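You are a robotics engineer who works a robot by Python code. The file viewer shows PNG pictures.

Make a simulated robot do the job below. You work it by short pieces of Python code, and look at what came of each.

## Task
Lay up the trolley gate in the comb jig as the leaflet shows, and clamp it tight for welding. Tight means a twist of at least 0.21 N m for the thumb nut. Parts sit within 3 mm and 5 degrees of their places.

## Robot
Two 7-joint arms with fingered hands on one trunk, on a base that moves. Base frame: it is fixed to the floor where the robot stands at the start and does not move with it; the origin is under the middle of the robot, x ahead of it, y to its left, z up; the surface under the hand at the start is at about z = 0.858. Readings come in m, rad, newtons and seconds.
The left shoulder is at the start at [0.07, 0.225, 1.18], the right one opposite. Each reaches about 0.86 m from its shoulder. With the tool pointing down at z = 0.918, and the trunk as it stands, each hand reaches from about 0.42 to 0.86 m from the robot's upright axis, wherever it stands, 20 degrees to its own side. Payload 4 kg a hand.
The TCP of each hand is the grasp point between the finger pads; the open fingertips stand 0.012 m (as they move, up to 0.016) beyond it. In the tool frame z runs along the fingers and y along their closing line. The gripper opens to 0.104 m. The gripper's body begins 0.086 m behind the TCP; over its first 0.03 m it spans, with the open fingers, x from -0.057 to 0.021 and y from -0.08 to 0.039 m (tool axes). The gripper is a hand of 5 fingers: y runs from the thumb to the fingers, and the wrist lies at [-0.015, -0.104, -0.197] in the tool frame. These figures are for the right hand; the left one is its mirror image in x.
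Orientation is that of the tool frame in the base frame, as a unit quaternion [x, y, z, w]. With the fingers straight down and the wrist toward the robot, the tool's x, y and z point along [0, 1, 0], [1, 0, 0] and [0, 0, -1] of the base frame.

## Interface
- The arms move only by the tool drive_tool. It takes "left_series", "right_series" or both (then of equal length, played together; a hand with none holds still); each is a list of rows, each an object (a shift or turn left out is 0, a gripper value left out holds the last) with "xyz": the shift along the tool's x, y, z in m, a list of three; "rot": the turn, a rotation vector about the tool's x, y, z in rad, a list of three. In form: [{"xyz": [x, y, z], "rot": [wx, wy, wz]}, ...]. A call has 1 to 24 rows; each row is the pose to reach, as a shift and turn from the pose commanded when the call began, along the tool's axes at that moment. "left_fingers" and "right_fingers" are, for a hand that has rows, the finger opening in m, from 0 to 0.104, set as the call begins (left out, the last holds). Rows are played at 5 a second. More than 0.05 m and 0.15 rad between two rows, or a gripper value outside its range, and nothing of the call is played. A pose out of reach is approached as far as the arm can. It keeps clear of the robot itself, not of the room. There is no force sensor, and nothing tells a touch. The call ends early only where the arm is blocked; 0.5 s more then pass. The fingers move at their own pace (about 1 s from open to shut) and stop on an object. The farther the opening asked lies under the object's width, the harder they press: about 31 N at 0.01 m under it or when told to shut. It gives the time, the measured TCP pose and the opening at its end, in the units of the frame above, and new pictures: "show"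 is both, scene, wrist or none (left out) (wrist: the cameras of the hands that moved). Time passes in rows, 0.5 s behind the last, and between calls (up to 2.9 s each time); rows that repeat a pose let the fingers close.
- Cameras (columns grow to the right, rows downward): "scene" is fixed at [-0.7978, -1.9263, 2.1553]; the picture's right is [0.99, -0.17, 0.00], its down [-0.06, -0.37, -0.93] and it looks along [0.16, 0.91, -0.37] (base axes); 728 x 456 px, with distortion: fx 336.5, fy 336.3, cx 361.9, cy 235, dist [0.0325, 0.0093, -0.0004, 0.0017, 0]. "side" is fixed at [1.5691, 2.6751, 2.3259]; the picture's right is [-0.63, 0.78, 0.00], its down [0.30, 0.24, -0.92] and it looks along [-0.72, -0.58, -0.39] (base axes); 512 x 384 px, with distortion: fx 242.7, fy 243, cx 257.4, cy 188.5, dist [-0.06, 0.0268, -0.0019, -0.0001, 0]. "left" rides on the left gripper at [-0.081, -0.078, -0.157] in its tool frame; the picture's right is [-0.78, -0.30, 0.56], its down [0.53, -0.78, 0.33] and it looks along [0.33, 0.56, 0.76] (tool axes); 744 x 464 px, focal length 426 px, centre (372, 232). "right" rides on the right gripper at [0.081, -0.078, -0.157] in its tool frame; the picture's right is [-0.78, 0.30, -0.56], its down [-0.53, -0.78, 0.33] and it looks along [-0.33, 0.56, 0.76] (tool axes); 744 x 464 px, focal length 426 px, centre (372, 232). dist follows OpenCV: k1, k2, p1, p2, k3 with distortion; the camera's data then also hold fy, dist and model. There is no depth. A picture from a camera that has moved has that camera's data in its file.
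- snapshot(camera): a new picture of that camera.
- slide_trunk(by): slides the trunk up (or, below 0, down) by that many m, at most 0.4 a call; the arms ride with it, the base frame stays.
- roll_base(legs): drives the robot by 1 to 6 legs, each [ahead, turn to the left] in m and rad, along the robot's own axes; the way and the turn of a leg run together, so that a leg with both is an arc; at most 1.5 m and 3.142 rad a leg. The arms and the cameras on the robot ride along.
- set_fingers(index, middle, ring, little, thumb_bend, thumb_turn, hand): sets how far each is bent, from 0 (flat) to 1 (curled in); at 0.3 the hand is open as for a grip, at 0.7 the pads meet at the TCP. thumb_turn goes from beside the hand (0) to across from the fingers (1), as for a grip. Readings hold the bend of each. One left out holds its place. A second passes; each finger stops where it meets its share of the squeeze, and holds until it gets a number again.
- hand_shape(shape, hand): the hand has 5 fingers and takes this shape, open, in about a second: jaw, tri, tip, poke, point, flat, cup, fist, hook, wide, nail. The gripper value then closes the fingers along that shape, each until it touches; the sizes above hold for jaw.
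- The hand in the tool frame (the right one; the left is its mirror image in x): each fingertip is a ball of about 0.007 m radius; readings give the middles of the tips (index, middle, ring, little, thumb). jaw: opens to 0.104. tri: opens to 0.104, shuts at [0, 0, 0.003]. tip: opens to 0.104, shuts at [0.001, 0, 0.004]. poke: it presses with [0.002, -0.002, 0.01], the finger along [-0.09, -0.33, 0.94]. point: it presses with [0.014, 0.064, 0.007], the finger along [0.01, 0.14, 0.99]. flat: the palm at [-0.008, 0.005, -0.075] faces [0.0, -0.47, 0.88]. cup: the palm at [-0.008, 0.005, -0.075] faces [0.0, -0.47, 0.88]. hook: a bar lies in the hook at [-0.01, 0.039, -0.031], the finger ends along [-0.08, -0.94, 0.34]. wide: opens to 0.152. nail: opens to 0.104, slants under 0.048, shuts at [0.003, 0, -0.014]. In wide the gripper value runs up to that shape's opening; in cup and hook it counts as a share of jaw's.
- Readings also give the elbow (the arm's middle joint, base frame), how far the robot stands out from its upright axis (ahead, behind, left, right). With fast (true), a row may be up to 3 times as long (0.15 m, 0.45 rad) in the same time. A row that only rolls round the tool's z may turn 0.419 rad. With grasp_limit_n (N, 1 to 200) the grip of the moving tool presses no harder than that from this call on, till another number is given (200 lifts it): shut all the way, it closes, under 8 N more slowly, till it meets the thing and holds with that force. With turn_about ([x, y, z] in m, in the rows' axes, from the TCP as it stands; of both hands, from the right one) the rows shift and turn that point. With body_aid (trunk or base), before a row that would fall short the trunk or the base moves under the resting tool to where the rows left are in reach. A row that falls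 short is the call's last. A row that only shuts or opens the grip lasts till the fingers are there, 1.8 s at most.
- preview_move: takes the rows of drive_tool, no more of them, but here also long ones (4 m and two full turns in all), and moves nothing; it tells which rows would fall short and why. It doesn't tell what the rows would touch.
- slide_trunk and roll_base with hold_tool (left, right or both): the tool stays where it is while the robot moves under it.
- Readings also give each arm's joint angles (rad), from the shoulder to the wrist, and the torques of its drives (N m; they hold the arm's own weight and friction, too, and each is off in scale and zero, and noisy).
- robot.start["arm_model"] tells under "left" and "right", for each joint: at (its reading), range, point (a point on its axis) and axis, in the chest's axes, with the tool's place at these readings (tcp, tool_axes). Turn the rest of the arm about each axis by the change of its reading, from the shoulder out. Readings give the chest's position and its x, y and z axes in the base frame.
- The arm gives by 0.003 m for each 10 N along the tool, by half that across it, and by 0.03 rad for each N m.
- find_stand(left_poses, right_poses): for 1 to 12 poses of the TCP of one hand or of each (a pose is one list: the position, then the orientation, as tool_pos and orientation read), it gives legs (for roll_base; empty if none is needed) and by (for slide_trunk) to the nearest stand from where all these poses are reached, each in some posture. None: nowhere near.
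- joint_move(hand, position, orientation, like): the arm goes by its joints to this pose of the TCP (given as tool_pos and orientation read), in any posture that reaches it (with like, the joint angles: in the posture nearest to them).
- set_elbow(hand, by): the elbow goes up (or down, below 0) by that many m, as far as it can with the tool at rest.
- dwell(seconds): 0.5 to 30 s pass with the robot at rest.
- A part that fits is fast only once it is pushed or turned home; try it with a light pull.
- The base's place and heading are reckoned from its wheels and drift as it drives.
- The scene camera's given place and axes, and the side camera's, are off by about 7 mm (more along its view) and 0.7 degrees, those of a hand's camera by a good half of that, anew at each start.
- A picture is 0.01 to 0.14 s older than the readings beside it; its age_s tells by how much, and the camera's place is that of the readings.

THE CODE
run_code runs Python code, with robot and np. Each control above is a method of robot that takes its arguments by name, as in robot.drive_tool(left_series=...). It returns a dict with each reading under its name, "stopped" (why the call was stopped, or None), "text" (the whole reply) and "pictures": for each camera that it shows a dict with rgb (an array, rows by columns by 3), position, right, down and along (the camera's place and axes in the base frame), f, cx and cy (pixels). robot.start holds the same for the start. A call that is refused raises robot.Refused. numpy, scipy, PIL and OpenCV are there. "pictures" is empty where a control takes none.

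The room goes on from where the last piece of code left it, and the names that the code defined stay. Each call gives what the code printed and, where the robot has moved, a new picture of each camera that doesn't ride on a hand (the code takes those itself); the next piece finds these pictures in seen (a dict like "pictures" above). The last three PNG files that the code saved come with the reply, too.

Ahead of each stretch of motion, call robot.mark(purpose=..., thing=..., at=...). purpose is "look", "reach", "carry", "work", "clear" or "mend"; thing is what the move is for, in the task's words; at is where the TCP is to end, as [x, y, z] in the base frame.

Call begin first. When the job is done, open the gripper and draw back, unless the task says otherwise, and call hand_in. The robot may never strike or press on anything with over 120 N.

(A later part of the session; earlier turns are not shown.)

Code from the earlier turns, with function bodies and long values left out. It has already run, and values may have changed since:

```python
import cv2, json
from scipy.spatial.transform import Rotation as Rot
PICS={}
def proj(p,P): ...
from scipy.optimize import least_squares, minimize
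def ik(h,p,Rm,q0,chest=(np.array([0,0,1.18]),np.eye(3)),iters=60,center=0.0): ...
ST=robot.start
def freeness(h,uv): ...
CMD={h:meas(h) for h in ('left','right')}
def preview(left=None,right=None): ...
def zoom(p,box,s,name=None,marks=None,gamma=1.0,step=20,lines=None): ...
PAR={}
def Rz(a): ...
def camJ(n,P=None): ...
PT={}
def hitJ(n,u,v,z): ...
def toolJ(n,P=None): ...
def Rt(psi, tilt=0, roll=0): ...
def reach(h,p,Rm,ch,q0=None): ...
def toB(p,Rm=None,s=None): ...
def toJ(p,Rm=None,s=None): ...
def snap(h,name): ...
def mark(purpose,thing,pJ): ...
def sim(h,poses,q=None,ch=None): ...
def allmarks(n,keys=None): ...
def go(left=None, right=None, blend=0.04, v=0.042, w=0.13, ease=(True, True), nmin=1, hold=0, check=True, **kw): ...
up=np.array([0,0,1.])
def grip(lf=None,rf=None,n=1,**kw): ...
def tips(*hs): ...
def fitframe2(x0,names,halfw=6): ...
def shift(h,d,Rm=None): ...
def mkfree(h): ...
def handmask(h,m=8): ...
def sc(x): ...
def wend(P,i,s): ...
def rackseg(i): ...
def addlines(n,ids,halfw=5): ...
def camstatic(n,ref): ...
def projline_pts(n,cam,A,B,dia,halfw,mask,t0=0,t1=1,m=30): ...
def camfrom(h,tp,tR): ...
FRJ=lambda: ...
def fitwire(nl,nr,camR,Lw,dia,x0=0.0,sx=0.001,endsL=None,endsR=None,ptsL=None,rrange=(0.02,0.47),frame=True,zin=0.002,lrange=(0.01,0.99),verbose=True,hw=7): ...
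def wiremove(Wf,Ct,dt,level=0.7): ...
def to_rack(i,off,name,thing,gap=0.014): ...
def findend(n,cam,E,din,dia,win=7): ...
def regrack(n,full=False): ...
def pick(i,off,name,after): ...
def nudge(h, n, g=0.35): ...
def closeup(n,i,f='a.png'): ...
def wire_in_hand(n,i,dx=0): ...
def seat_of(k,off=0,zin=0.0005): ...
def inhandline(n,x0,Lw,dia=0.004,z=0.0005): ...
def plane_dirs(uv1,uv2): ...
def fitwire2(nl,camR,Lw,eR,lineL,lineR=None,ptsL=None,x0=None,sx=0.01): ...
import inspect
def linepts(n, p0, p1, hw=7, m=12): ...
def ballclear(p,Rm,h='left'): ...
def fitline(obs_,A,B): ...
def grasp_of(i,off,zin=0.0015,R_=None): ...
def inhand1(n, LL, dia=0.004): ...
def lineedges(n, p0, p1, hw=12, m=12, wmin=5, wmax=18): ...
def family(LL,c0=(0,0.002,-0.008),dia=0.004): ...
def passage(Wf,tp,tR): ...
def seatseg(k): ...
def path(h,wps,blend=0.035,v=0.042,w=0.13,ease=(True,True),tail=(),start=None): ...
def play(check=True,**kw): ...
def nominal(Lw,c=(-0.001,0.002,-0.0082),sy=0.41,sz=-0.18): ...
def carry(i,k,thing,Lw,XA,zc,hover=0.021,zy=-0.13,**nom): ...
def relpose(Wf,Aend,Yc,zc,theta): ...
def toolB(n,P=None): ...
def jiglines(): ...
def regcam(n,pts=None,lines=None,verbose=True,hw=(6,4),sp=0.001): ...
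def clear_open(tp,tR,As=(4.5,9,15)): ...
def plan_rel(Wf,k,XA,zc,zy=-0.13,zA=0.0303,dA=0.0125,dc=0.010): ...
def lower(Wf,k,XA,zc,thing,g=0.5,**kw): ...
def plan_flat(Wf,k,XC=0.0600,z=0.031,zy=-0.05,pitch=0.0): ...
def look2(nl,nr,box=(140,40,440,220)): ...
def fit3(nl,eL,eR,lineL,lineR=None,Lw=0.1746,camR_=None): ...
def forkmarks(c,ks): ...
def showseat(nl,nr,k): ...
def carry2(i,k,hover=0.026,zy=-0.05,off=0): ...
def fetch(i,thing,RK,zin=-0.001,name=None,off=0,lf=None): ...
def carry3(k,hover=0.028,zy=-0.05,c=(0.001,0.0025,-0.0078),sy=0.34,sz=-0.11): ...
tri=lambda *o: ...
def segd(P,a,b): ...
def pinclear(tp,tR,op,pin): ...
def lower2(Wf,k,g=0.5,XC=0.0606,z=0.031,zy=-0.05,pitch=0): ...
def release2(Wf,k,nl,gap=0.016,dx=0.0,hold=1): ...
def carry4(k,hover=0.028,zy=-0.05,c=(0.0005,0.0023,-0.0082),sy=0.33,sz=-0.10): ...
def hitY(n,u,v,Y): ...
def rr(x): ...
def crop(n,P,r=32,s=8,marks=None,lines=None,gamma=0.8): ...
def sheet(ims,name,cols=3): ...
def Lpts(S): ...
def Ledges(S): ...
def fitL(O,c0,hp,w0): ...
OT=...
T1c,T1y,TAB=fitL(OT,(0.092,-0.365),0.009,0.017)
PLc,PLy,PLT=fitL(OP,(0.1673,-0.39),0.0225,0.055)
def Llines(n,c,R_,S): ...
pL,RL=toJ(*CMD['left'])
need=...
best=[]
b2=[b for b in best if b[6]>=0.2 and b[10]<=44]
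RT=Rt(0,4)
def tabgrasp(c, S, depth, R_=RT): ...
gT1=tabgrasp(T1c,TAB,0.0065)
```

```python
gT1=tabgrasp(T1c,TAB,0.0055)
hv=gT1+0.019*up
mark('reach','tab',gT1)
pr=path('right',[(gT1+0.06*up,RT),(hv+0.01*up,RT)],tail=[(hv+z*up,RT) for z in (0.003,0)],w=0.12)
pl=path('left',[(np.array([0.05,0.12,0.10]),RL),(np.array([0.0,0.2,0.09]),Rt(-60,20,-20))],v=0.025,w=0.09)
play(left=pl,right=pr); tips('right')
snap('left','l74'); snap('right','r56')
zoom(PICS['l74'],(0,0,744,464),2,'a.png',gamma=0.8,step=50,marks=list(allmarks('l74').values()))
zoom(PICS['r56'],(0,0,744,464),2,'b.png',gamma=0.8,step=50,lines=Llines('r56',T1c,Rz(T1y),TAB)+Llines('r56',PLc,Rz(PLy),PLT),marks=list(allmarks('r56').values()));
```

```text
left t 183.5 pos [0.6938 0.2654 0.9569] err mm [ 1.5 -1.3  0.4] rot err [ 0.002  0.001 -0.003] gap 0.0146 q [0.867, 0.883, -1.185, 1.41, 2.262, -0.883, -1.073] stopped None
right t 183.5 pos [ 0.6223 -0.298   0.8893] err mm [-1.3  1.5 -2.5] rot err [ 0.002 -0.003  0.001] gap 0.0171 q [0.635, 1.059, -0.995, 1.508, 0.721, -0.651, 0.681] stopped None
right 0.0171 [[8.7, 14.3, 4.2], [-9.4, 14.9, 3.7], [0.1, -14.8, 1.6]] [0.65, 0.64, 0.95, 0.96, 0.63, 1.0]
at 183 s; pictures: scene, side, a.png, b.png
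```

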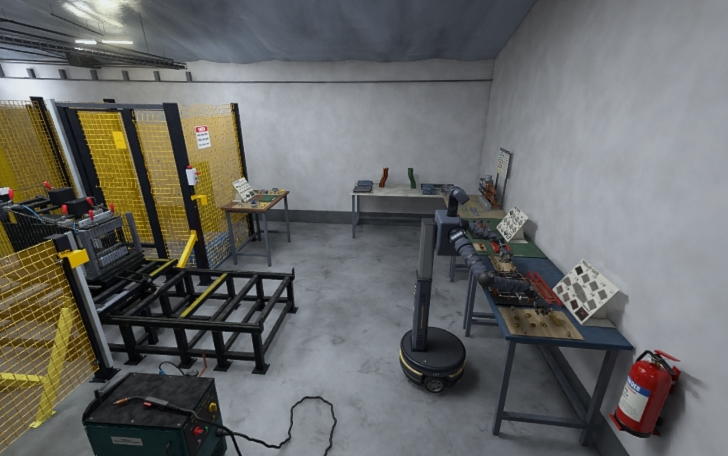

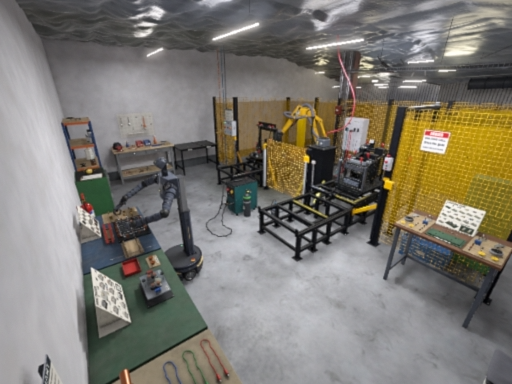

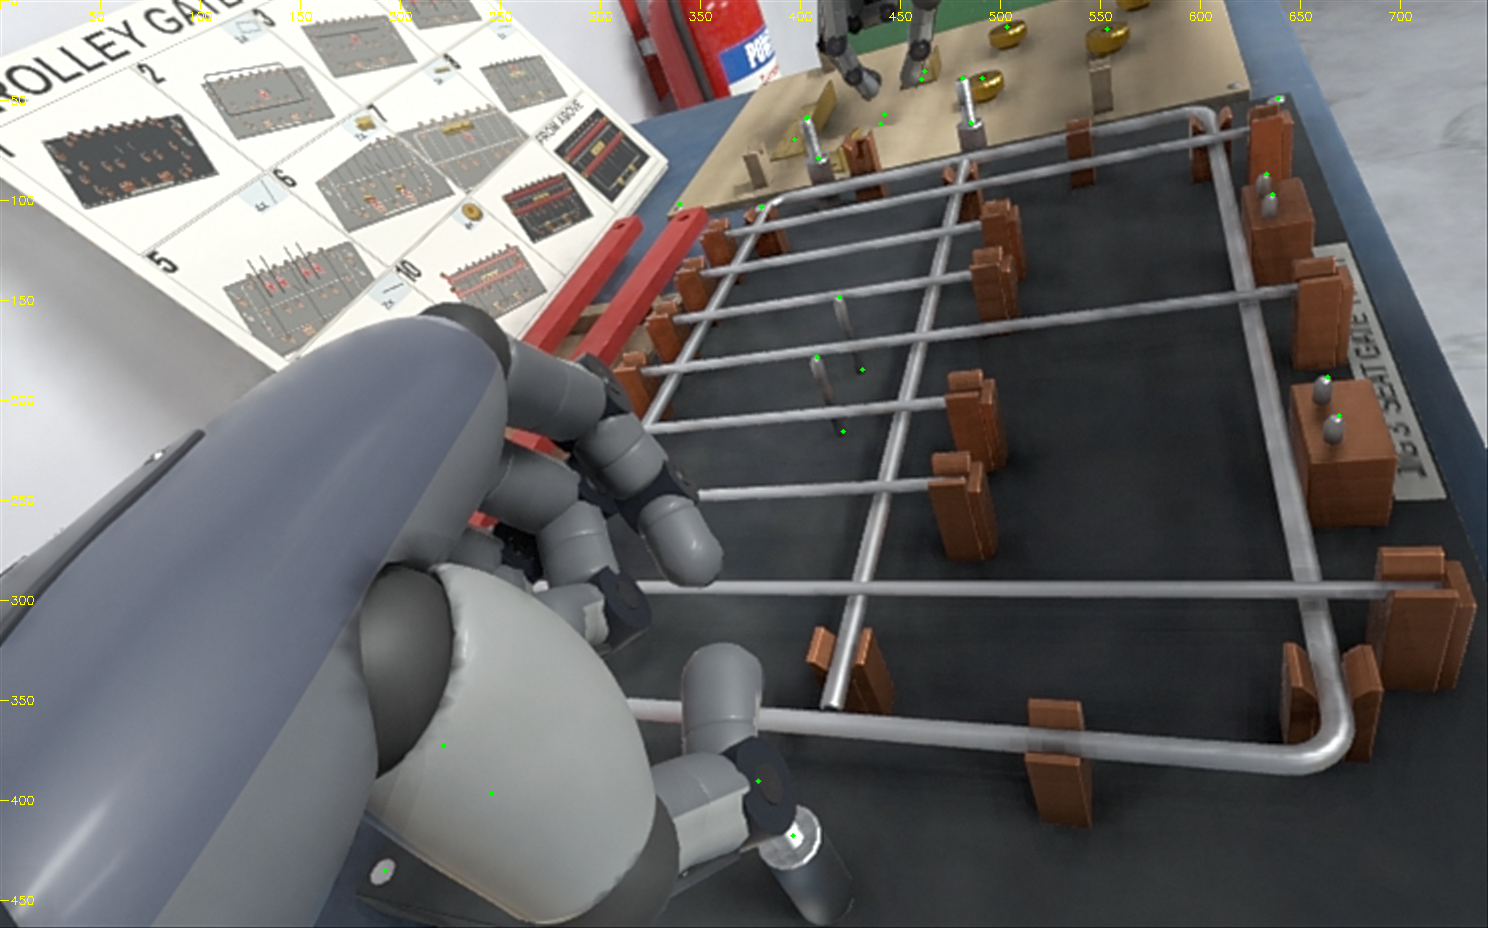

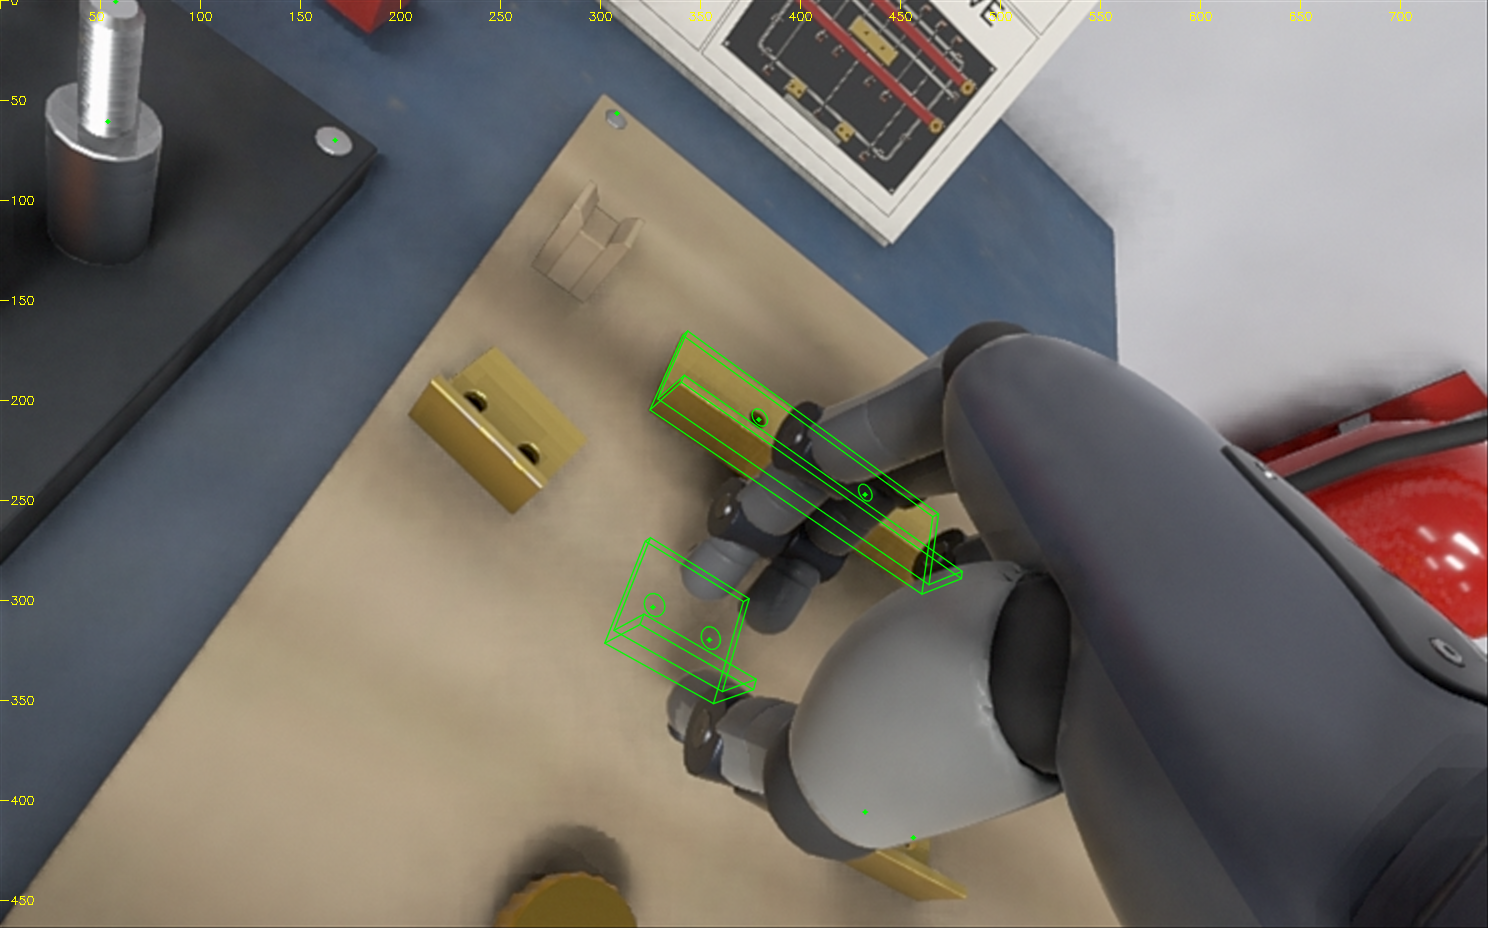

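```python
print(hitJ('r56',237.5,200,-0.006),hitJ('r56',263.5,226.5,-0.006))
ims=[];lab=[]
for n in list(PICS):
    p=PICS[n]
    if n[0]!='l' or int(n[1:])<30: continue
    c=camJ(n); P=np.array([0.10,-0.34,0.0]); uv=proj(c,P)
    if (P-c['position'])@c['along']>0 and -10<uv[1]<460 and freeness('left',np.array([uv[0],max(uv[1],1)]))>0:
        im=crop(n,P,60,2.5,lines=Llines(n,T1c,Rz(T1y),TAB)[:2]); cv2.putText(im,n+' t=%.0f'%p['st']['t'],(150,290),0,0.7,(0,0,255),2); ims.append(im); lab.append(n)
print(lab); sheet(ims,'a.png',cols=6)
```

```text
[ 0.1161 -0.2926 -0.006 ] [ 0.111  -0.3097 -0.006 ]
['l30', 'l32', 'l33', 'l34', 'l39', 'l40', 'l41', 'l47', 'l48', 'l49', 'l51', 'l57', 'l62', 'l63', 'l64', 'l65', 'l66', 'l71', 'l73', 'l74']
at 183 s; pictures: a.png
```

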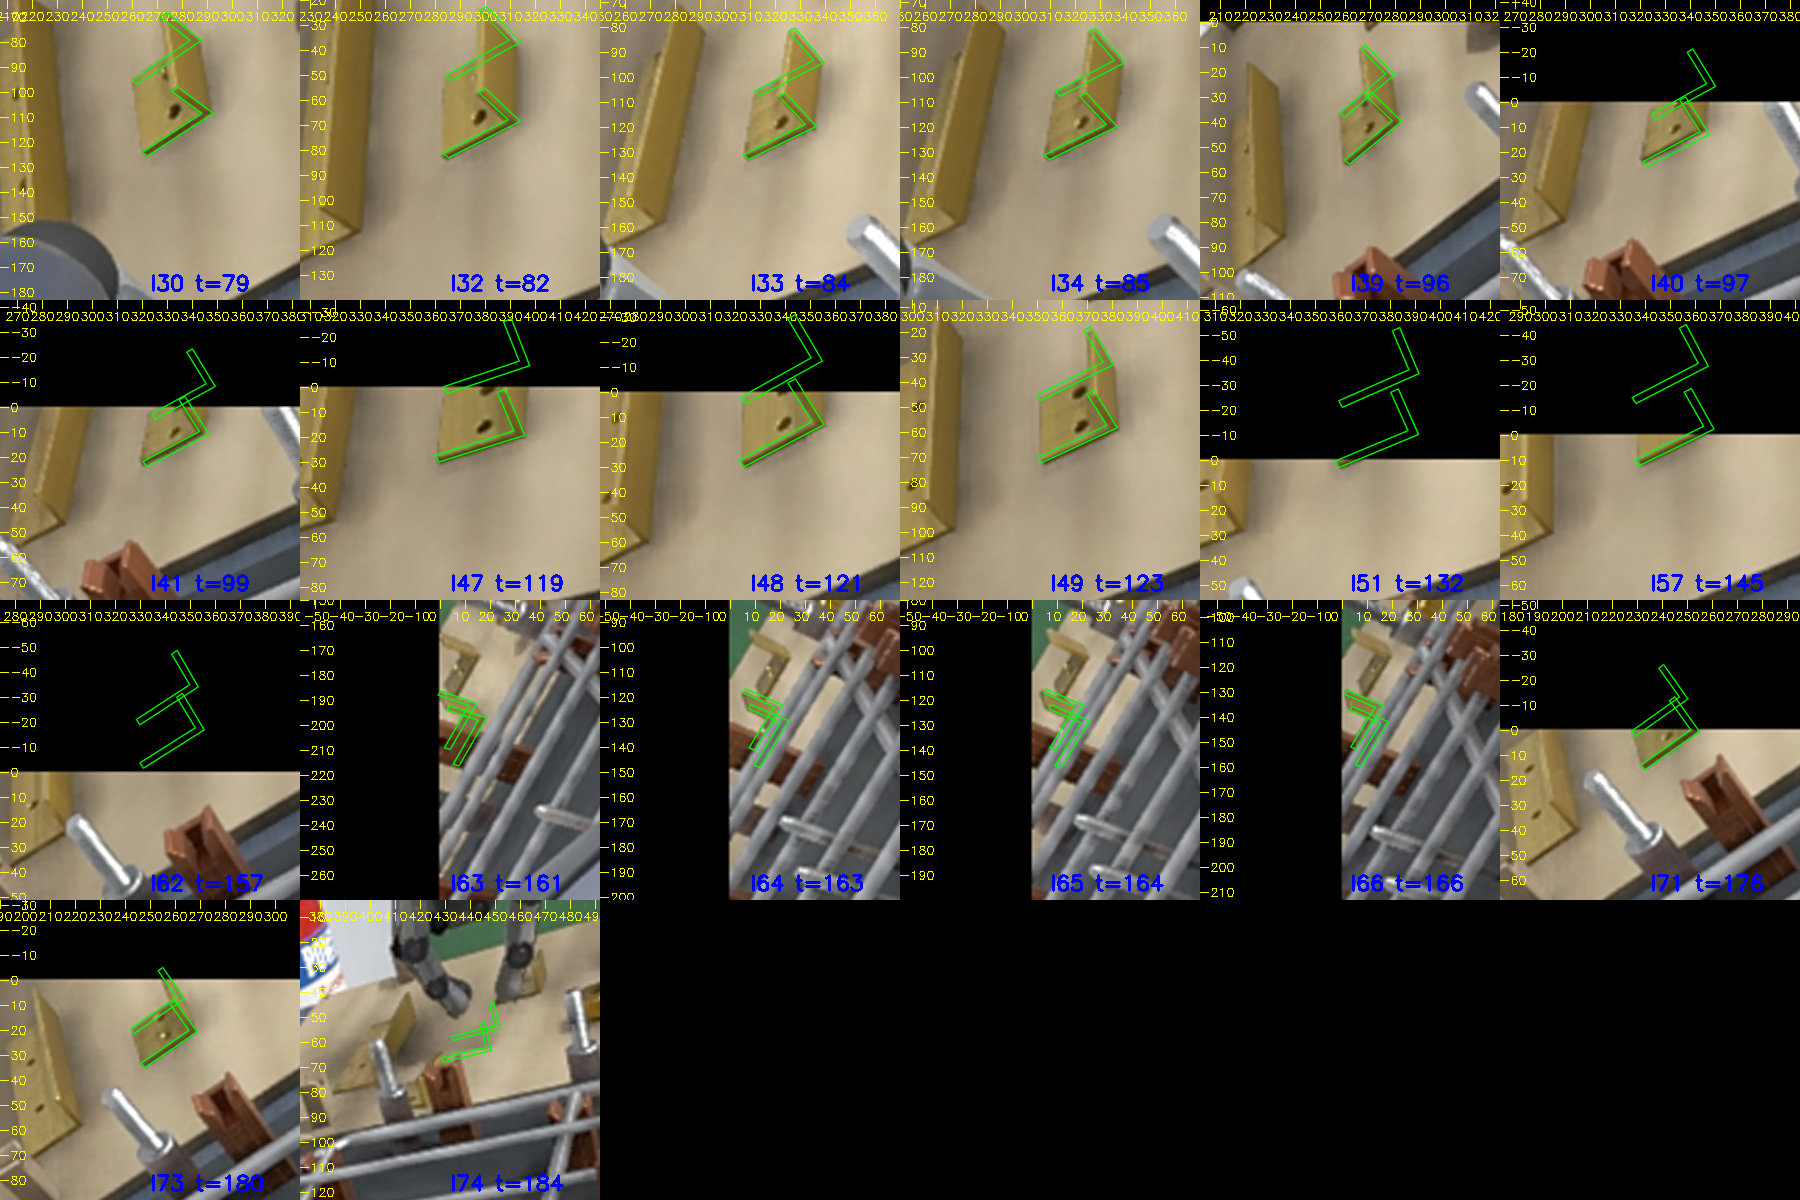

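```python
for p,Rm in pr:
    pj,Rj=toJ(p,Rm); T=pj+np.array(ST['right_fingertips'])@Rj.T; print(pj.round(3),'lowest tip',(T[:,2].min()-0.007).round(3))
print(ST['text'][:900])
camL=regcam('l74')
zoom(PICS['r56'],(190,160,310,270),9,'a.png',gamma=0.8,step=10)
zoom(PICS['l74'],(370,0,600,110),6,'b.png',gamma=0.8,step=10,marks=list(allmarks('l74').values()));
```

```text
[-0.005 -0.313  0.122] lowest tip 0.11
[ 0.004 -0.319  0.116] lowest tip 0.104
[ 0.014 -0.325  0.109] lowest tip 0.098
[ 0.024 -0.331  0.103] lowest tip 0.092
[ 0.034 -0.337  0.096] lowest tip 0.086
[ 0.044 -0.343  0.09 ] lowest tip 0.08
[ 0.053 -0.349  0.084] lowest tip 0.073
[ 0.063 -0.355  0.077] lowest tip 0.067
[ 0.073 -0.361  0.07 ] lowest tip 0.06
[ 0.08  -0.365  0.051] lowest tip 0.041
[ 0.08  -0.365  0.035] lowest tip 0.025
[ 0.08  -0.365  0.028] lowest tip 0.018
[ 0.08  -0.365  0.025] lowest tip 0.015
t: 183.5
left_tool_pos: [0.6938, 0.2654, 0.9569]
left_orientation: [0.966, 0.096, -0.148, 0.191]
left_finger_gap: 0.0146
left_shape: nail
left_bend: [0.73, 0.93, 0.95, 0.96, 0.5, 1.0]
left_fingertips: [[-0.0028, 0.0151, -0.0128], [0.0095, -0.004, -0.0469], [0.0251, -0.008, -0.0544], [0.0357, -0.0075, -0.0625], [-0.003, -0.0155, -0.0152]]
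left_joint angles: [0.867, 0.883, -1.185, 1.41, 2.262, -0.883, -1.073]
left_joint torques: [15.18, 4.35, 6.62, 2.67, 0.6, 0.05, 0.03]
left_elbow: [0.4973, 0.6246, 1.1726]
right_tool_pos: [0.6223, -0.298, 0.8893]
right_orientation: [0.792, 0.609, 0.023, 0.028]
right_finger_gap: 0.0171
right_shape: tri
right_bend: [0.65, 0.64, 0.95, 0.96, 0.63, 1.0]
right_fingertips: [[0.0087, 0.0143, 0.0042], [-0.0094, 0.0149, 0.0037], [-0.0257, -0.0074, -0.0554], [-0.0371, -0.0087, -0.0616], [0.0001, -0.0148, 0.0016]]
right_joint angles: [0.635, 1.059, -0.995, 1.508, 0.7
l74 corr [-1.1 -0.5  0.   1.4 -1.6  0.4] lines [(25, -0.2), (13, -0.4), (24, -1.1), (12, -0.2), (25, 0.3), (25, -0.5), (25, -0.3), (13, -0.3), (25, -0.5), (25, -0.6), (15, -0.5), (5, 0.2)] pts []
at 183 s; pictures: a.png, b.png
```

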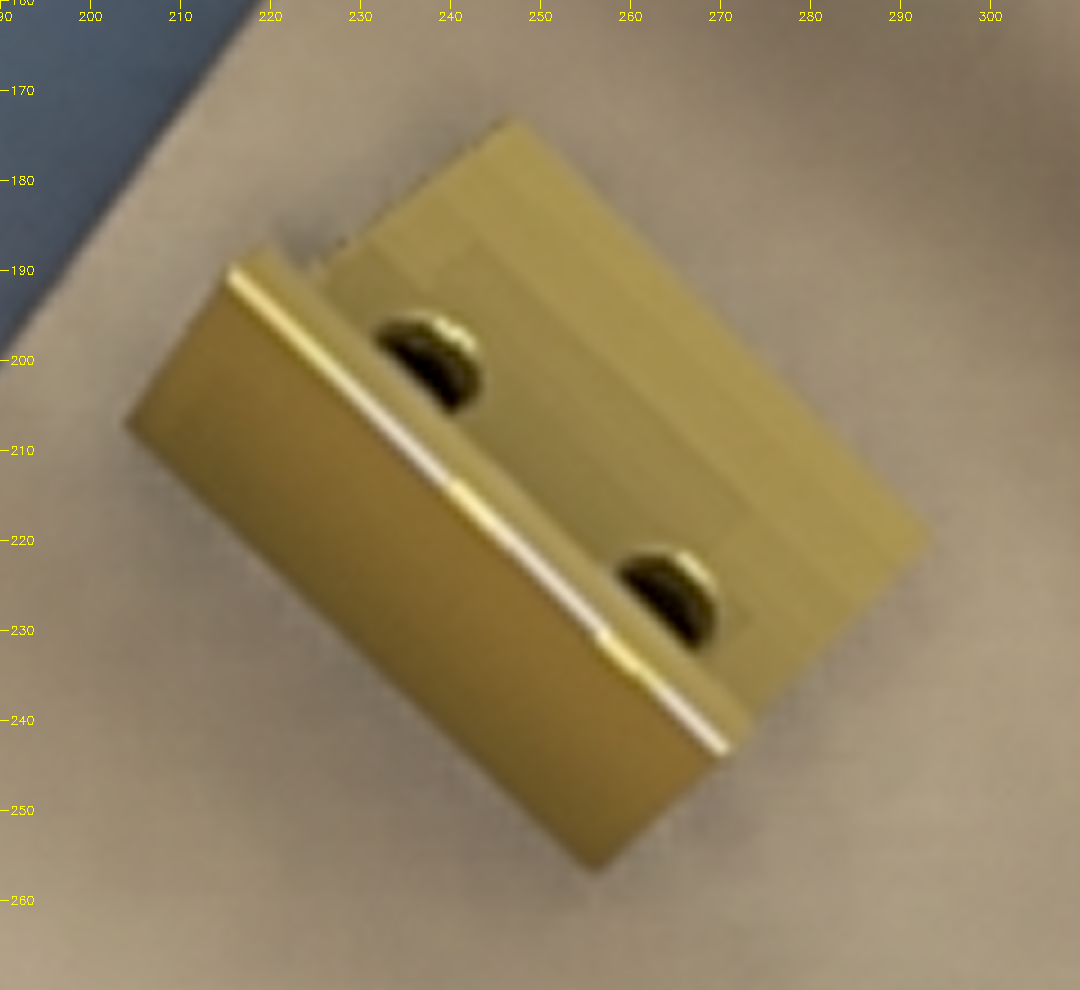

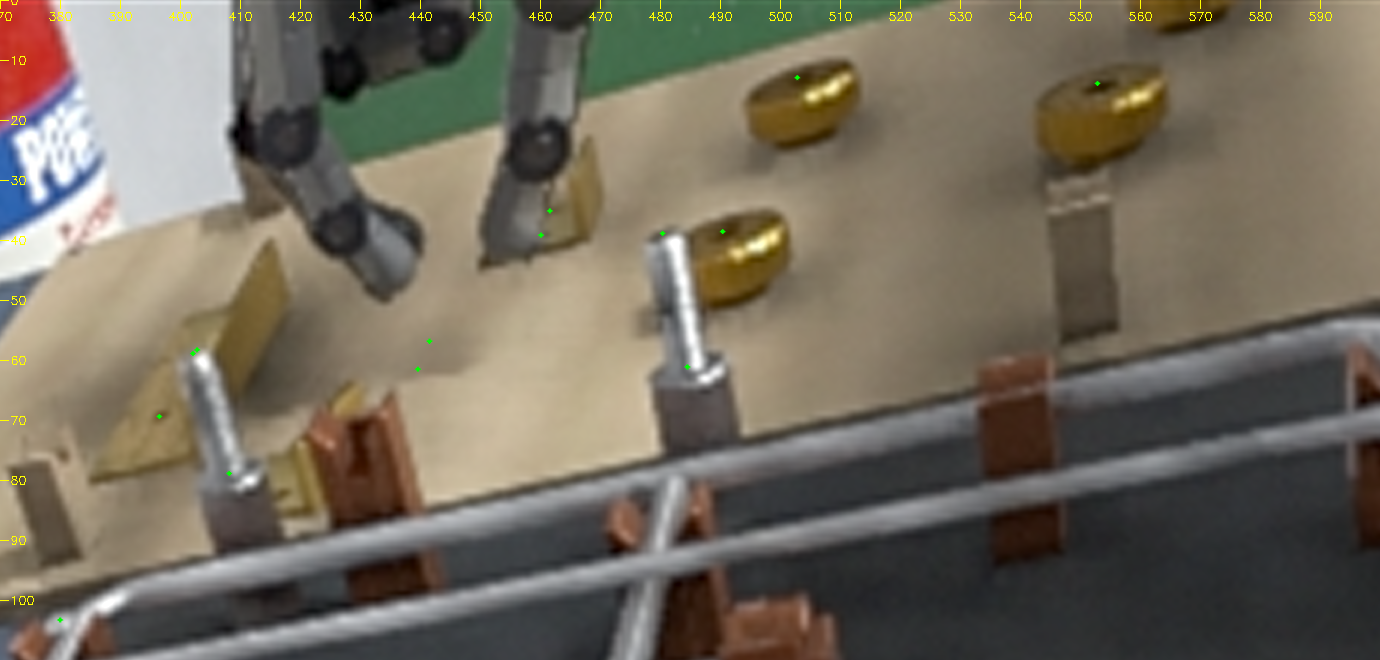

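```python
regcam('r56',lines=[],pts=[(PT['scrBR'](PAR),(167,70.3)),(PLc+Lpts(PLT)['hL'],(379.3,208.8))],sp=0.0008)
O1=dict(bfL=(203.7,207.3),ftfL=(214.8,190),ftbL=(219.5,186.8),tbL=(247,172.5),tbR=(294,219.7),ftfR=(270.5,244.3),ftbR=(274.5,240.3),bfR=(256,257.5))
def fitflat(n,O,S,c0,z=-0.0089):
    c=camJ(n); q=Lpts(S)
    rr=lambda x: np.concatenate([proj(c,np.array([x[0],x[1],z])+Rz(x[2])@q[k])-uv for k,uv in O.items()])
    s=least_squares(rr,[c0[0],c0[1],0],x_scale=[.001,.001,.01]); print(s.x,s.fun.round(1)); return np.array([s.x[0],s.x[1],z]),s.x[2]
T1c,T1y=fitflat('r56',O1,TAB,(0.113,-0.30))
def tabgrasp(c,yaw,S,depth):
    R_=Rz(yaw)@RT
    return c+Rz(yaw)@[S['xf']+S['t']/2,0,S['h']-depth]-R_@[0,-0.0003,0.0033],R_
gT1,RG=tabgrasp(T1c,T1y,TAB,0.0055); print(gT1)
nudge('right','r56',0.4)
mark('reach','tab',gT1)
p,Rm=toJ(*CMD['right'])
hv=gT1+0.02*up
pr=path('right',[((p+hv)/2+0.008*up,Rz(T1y/2)@RT),(hv+0.003*up,RG)],v=0.025,w=0.09,blend=0.02,tail=[(gT1+z*up,RG) for z in (0.016,0.008,0.0035,0.0015)])
play(right=pr)
snap('right','r57')
zoom(PICS['r57'],(250,220,470,400),5.5,'a.png',gamma=0.8,step=10,lines=Llines('r57',T1c,Rz(T1y),TAB)); print(toolJ('r57')[0],gT1)
```

```text
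r56 corr [ 0.2 -0.   0.2  0.  -0.1 -0. ] lines [] pts [[0.0, -0.0], [0.1, -0.1]]
[ 0.1139 -0.3015 -0.2621] [-0.1  0.4  0.5  0.5  0.1  0.5  0.6  0.2  0.  -0.7 -0.2 -0.5 -0.6 -0.2 -0.5 -0.2]
[ 0.1015 -0.2982  0.0063]
right t 185.5 pos [ 0.6622 -0.2389  0.876 ] err mm [0.4 1.9 1.7] rot err [ 0.001 -0.001  0.003] gap 0.0171 q [0.641, 0.824, -0.96, 1.501, 0.37, -0.962, 1.079] stopped None
[ 0.1016 -0.2964  0.0099] [ 0.1015 -0.2982  0.0063]
at 186 s; pictures: scene, side, a.png
```

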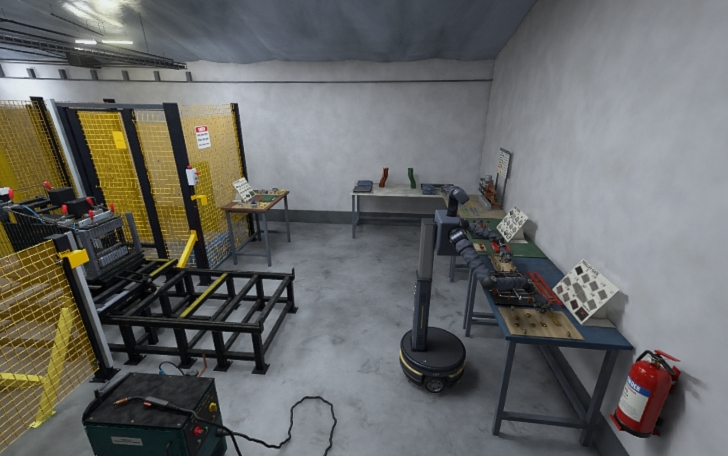

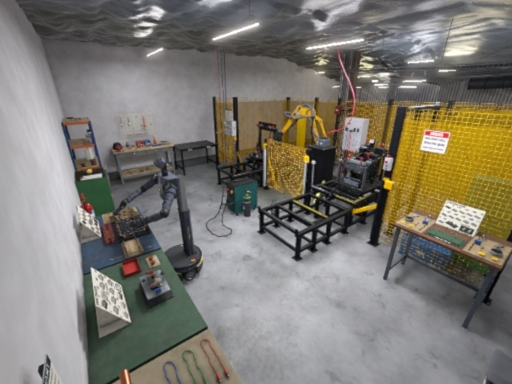

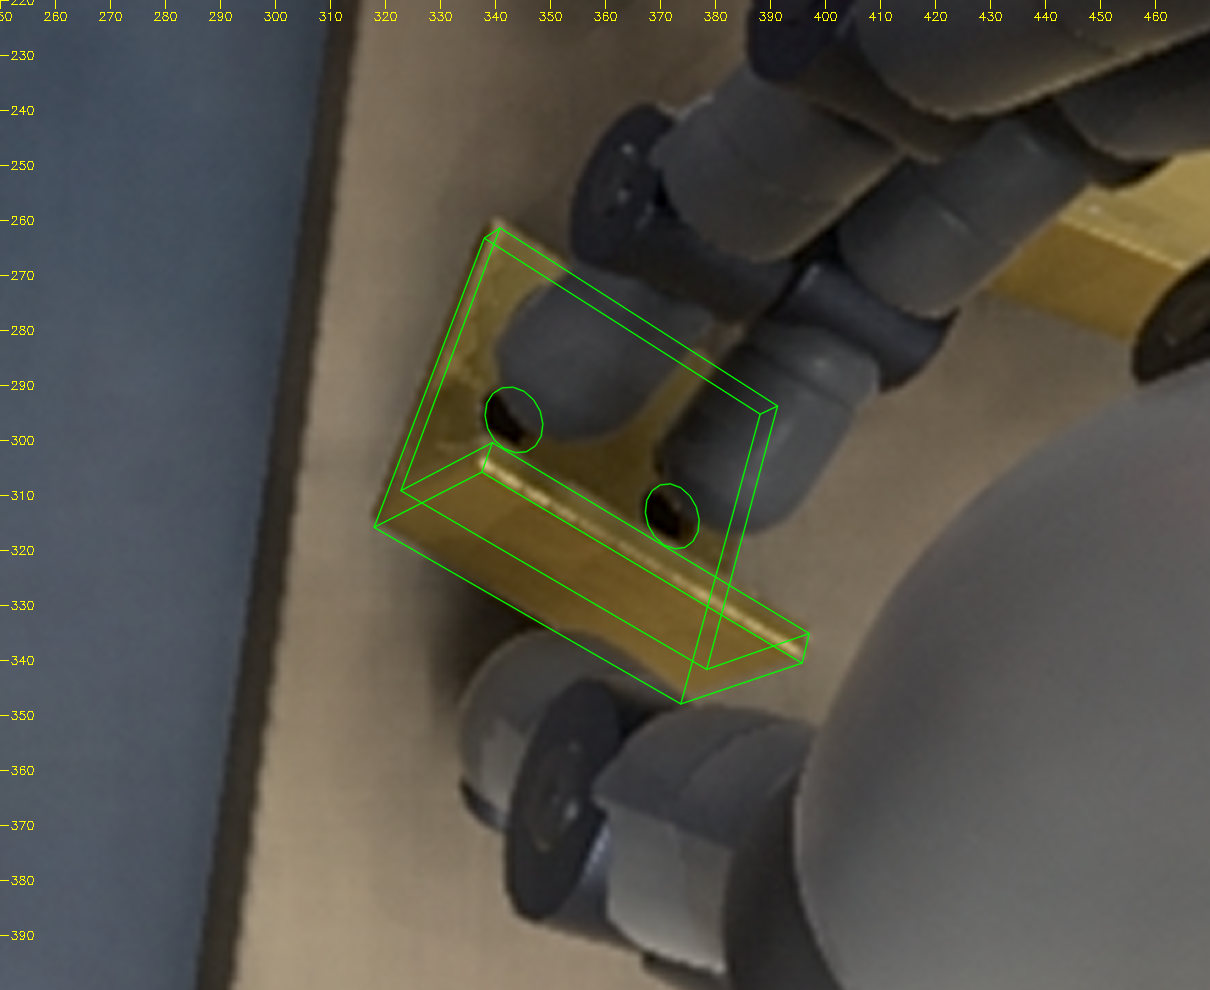

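```python
nudge('right','r57',0.6)
go(right=[(gT1,RG)],check=False)
grip(rf=0,grasp_limit_n=8); tips('right')
snap('right','r58')
zoom(PICS['r58'],(250,220,470,400),5.5,'a.png',gamma=0.8,step=10,lines=Llines('r58',T1c,Rz(T1y),TAB)); print(toolJ('r58')[0],gT1)
```

```text
right t 186.0 pos [ 0.6617 -0.2402  0.8722] err mm [-0.1  0.6 -0.6] rot err [0.001 0.002 0.005] gap 0.0171 q [0.637, 0.82, -0.96, 1.491, 0.368, -0.953, 1.077] stopped None
right t 187.7 pos [ 0.6623 -0.2414  0.8719] err mm [ 0.5 -0.6 -0.9] rot err [ 0.001 -0.001 -0.005] gap 0.0 q [0.637, 0.82, -0.958, 1.492, 0.363, -0.96, 1.084] stopped None
right 0.0 [[9.2, 4.1, 3.4], [-9.5, 4.3, 4.1], [-0.1, -9.1, 3.3]] [0.7, 0.71, 0.99, 1.0, 0.69, 1.0]
[ 0.1016 -0.2989  0.0059] [ 0.1015 -0.2982  0.0063]
at 188 s; pictures: scene, side, a.png
```

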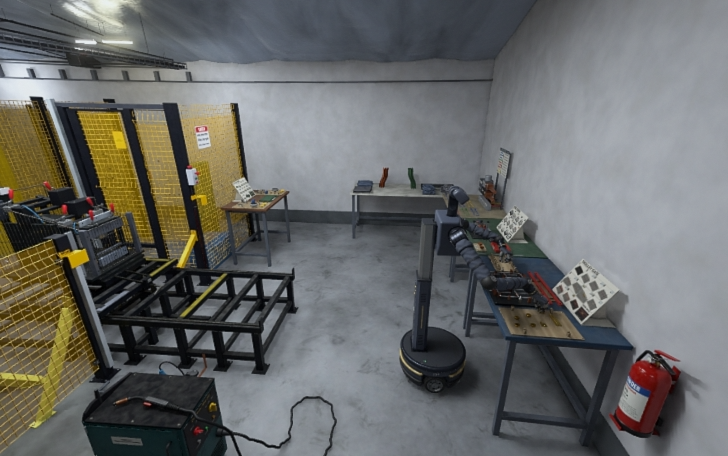

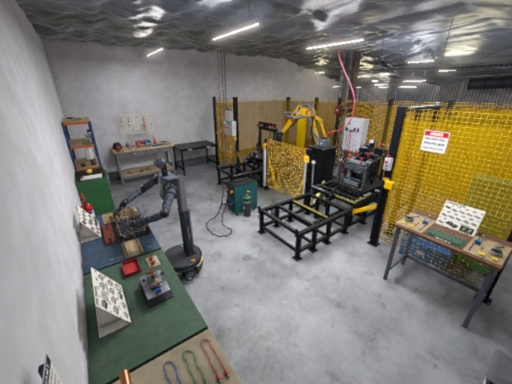

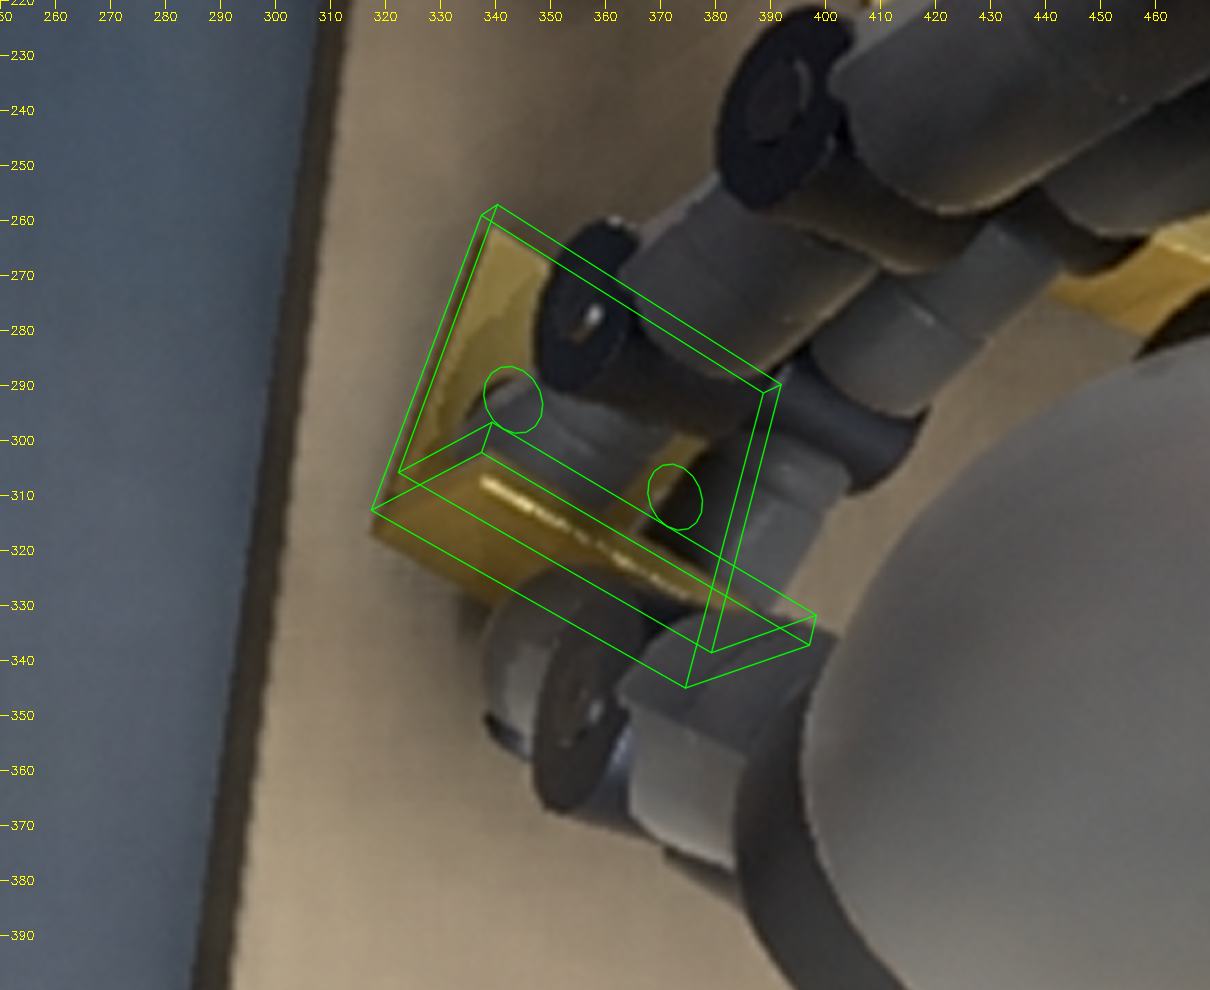

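```python
tp,tR=toolJ('r58')
IH=(tR.T@(T1c-tp)+[0,-0.0021,0], tR.T@Rz(T1y))     # part origin and axes in the hand
def hand_for(IH,c,Rp=np.eye(3)):
    R_=Rp@IH[1].T; return np.array(c)-R_@IH[0],R_
SEAT={'tabL':np.array([-0.1305,0.0679,0.0275]),'tabR':np.array([-0.1305,-0.0679,0.0275]),'plate':np.array([0.0397,0,0.0315])}
tgt,Rh=hand_for(IH,SEAT['tabL']+0.017*up); print(tgt)
mark('carry','tab',tgt)
p,Rm=toJ(*CMD['right'])
pr=[toB(p+0.005*up,Rm)]
pr+=path('right',[(np.r_[p[:2],0.105],Rm),(np.r_[tgt[0]+0.012,tgt[1]-0.02,0.10],Rh),(tgt+0.012*up,Rh)],v=0.04,blend=0.035,tail=[(tgt+z*up,Rh) for z in (0.004,0)],start=pr[-1])
play(right=pr); tips('right')
snap('right','r59'); snap('left','l75'); camL=regcam('l75'); regcam('r59')
def Lw(n,IH,nr,S,cam=None):
    tp,tR=toolJ(nr); cam=cam or camJ(n); return [proj(cam,tp+tR@IH[0]+e@(tR@IH[1]).T) for e in Ledges(S)]
zoom(PICS['r59'],(250,220,470,420),5,'a.png',gamma=0.8,step=10,lines=Lw('r59',IH,'r59',TAB),marks=list(allmarks('r59').values()))
uv=proj(camL,SEAT['tabL']+0.015*up)
zoom(PICS['l75'],(uv[0]-55,uv[1]-60,uv[0]+55,uv[1]+50),9,'b.png',gamma=0.8,step=10,lines=Lw('l75',IH,'r59',TAB),marks=list(allmarks('l75').values()));
```

```text
[-0.141   0.0673  0.0594]
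right t 191.8 pos [0.522  0.1728 0.927 ] err mm [ 0.1 -2.1  1.1] rot err [ 0.001  0.004 -0.006] gap 0.0 q [0.583, 0.218, -1.412, 2.042, -0.099, -1.831, 1.421] stopped None
right 0.0 [[9.2, 4.1, 3.4], [-8.8, 3.8, 3.1], [-0.1, -9.1, 3.3]] [0.7, 0.71, 1.0, 1.0, 0.69, 1.0]
l75 corr [-1.1 -0.5  0.1  1.5 -1.1 -0.7] lines [(22, -0.2), (12, -0.3), (24, -1.2), (12, -0.2), (25, 0.3), (25, -0.6), (25, -0.3), (13, -0.2), (25, -0.5), (25, -0.6), (15, -0.4), (5, 0.2)] pts []
r59 corr [-0.  -0.1 -0.4 -0.1  0.2  0.2] lines [(7, -0.2), (14, -0.2), (17, -0.2), (10, 0.4), (8, -0.2), (23, -0.1), (25, -0.5), (25, 0.3)] pts []
at 192 s; pictures: scene, side, a.png, b.png
```

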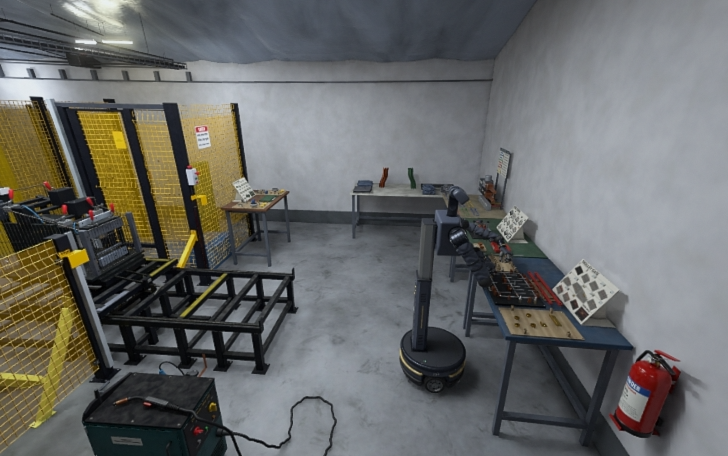

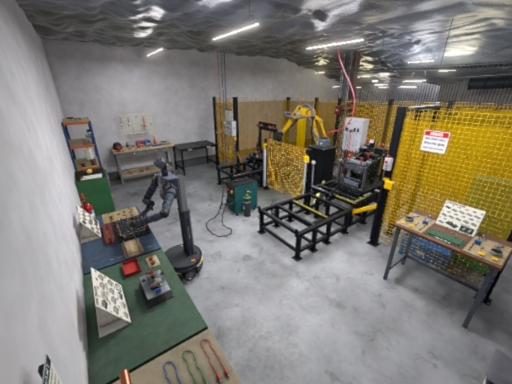

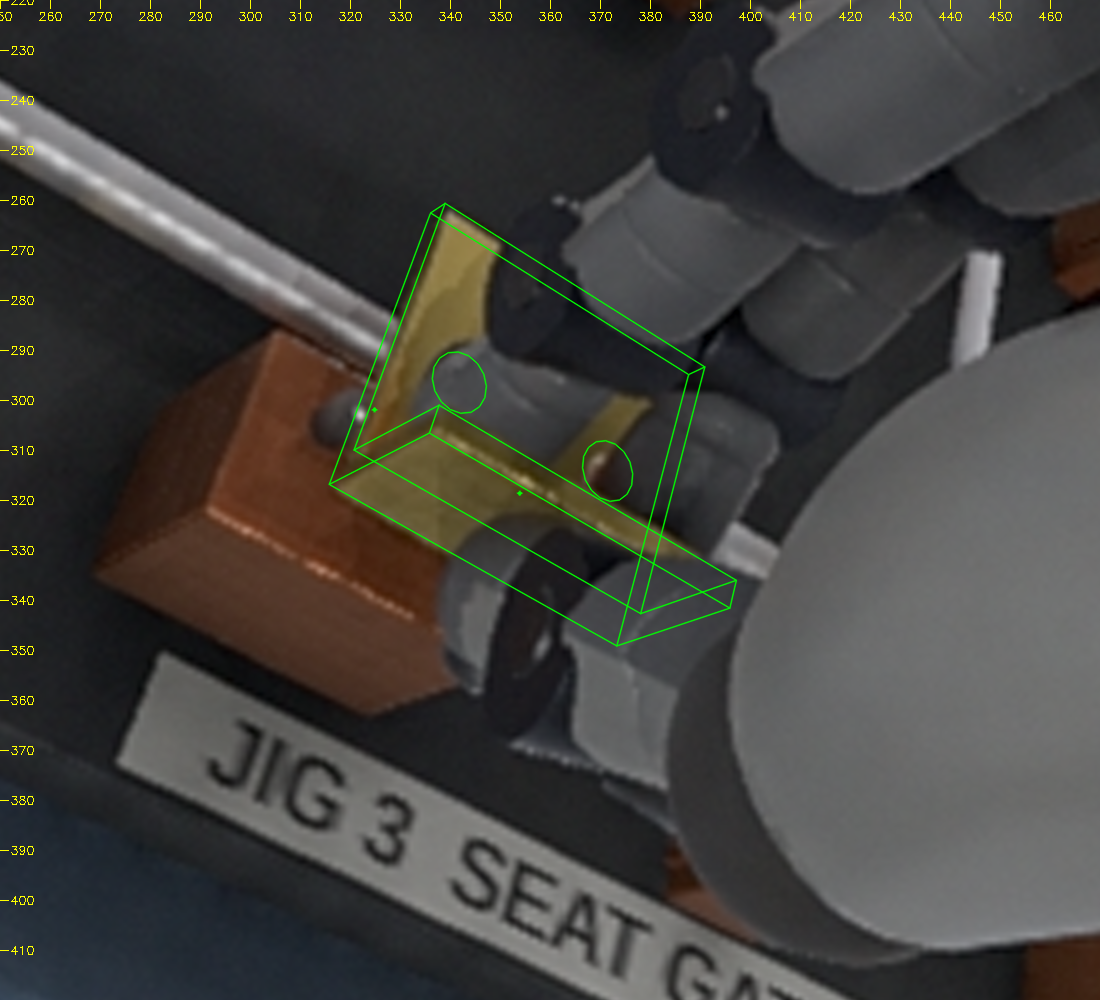

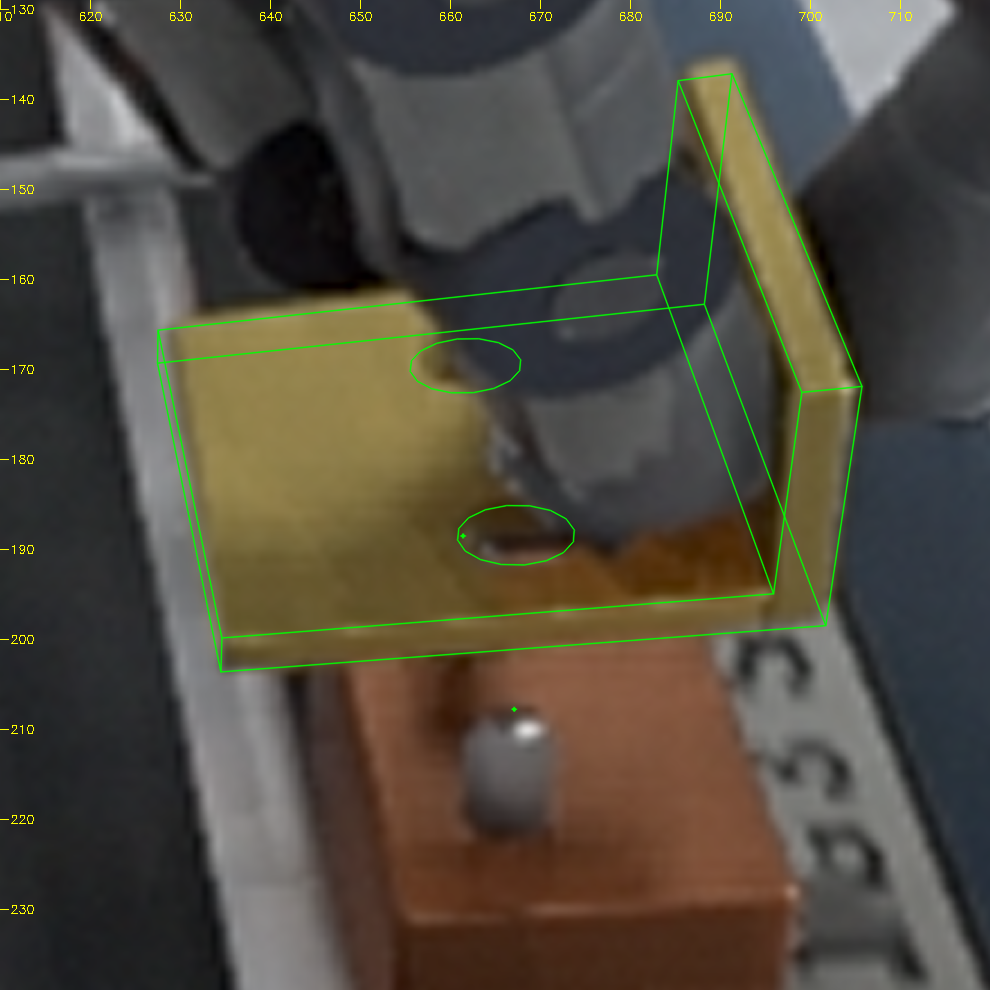

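```python
OL=dict(ftfL=(705.3,171.5),ftbL=(699.3,172.3),ftfR=(691.3,135.5),ftbR=(686,136.3),bfL=(701.5,198.3),tbL=(634.7,199.7),bbL=(634.5,203.7),tbR=(629,164.3))
OR=dict(tbL=(339.3,261.7),bfL=(316.3,317),ftfL=(336,306.7))
# joint fit of the tab's sizes over all views
views=[('l6',OT['l6'],0),('l3',OT['l3'],0),('l32',OT['l32'],0),('l30',OT['l30'],0),('r56',O1,1),('l75',OL,2),('r59',OR,2)]
tp,tR=toolJ('r59'); c2=tp+tR@IH[0]; R2=tR@IH[1]
def un(x): return dict(t=x[0],xf=x[1],xb=x[2],w=x[3],h=x[4],hp=0.009,r=0.003)
def rr(x):
    q=Lpts(un(x)); e=[x[19:]/0.6,[(x[7]+0.0089)/0.0004,(x[11]+0.0089)/0.0004],x[13:16]/0.001,x[16:19]/0.05]
    poses=[(x[5:8],Rz(x[8])),(x[9:12],Rz(x[12])),(c2+x[13:16],Rot.from_rotvec(x[16:19]).as_matrix()@R2)]
    for i,(n,O,j) in enumerate(views):
        c=camJ(n)
        for k,uv in O.items(): e.append((proj(c,poses[j][0]+poses[j][1]@q[k])+x[19+2*i:21+2*i]-uv)/0.4)
    e.append((proj(camJ('r56'),poses[1][0]+poses[1][1]@q['hL'])+x[27:29]-(237.3,200.8))/0.6); e.append((proj(camJ('r56'),poses[1][0]+poses[1][1]@q['hR'])+x[27:29]-(263.8,226.8))/0.6)
    return np.concatenate(e)
x0=np.r_[0.0028,-0.0143,0.0164,0.0167,0.0174,0.0926,-0.3647,-0.0089,0,0.1139,-0.3015,-0.0089,-0.262,np.zeros(6+14)]
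s=least_squares(rr,x0,x_scale=np.r_[[.001]*8,.01,[.001]*3,.01,[.001]*3,[.01]*3,np.ones(14)],loss='soft_l1'); print(s.cost,(s.x[:19]*1000).round(2),s.x[19:].round(1))
TAB=un(s.x)
def fitpart(views,S,c0,R0,sp=0.001,sr=0.05):
    q=Lpts(S)
    def rr(x):
        R_=Rot.from_rotvec(x[3:]).as_matrix()@R0
        return np.concatenate([x[:3]/sp,x[3:]/sr]+[(proj(camJ(n),c0+x[:3]+R_@q[k])-uv)/0.4 for n,O in views for k,uv in O.items()])
    s=least_squares(rr,np.zeros(6),x_scale=[.001]*3+[.01]*3,loss='soft_l1'); R_=Rot.from_rotvec(s.x[3:]).as_matrix()@R0
    print('part cost',round(s.cost,1),'at',((c0+s.x[:3])*1000).round(1),'rot',Rot.from_matrix(R_).as_rotvec().round(3)); return c0+s.x[:3],R_
cT,RTb=fitpart([('l75',OL),('r59',OR)],TAB,c2,R2)
def pinlines(cam,P,r=0.0025,z0=0.0275,z1=0.0358):
    a=np.linspace(0,2*np.pi,17); return [proj(cam,np.c_[P[0]+r*np.cos(a),P[1]+r*np.sin(a),0*a+z]) for z in (z0,z1-r)]+[proj(cam,np.array([[P[0],P[1],z0],[P[0],P[1],z1]]))]
pins=[(-0.1305,0.0769),(-0.1305,0.0589)]
sheet([crop('l74',[-0.1305,0.068,0.03],28,10,lines=sum([pinlines(camJ('l74'),P) for P in pins],[])),crop('l75',[-0.1305,0.0769,0.032],28,10,lines=pinlines(camL,pins[0])),crop('r59',[-0.1305,0.0769,0.032],28,10,lines=pinlines(camJ('r59'),pins[0])),
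       crop('l43',[-0.1305,0.068,0.03],35,8,lines=sum([pinlines(camJ('l43'),P) for P in pins],[])),crop('l44',[-0.1305,0.068,0.03],35,8,lines=sum([pinlines(camJ('l44'),P) for P in pins],[])),crop('l74',[-0.1305,0.068,0.03],28,10)],'a.png')
```

```text
19.39406463803254 [   2.69  -14.19   16.37   16.84   17.47   92.55 -364.61   -8.82    0.62  113.84 -301.53   -8.83 -262.61   -0.32   -0.56    0.22  -17.13    9.9    -9.2 ] [ 0.  -0.1  0.1  0.  -1.   0.7 -0.1 -0.2 -0.   0.  -0.1 -0.   0.   0.1]
part cost 4.7 at [-130.5   65.1   45.5] rot [-0.019  0.014 -0.015]
at 192 s; pictures: a.png
```

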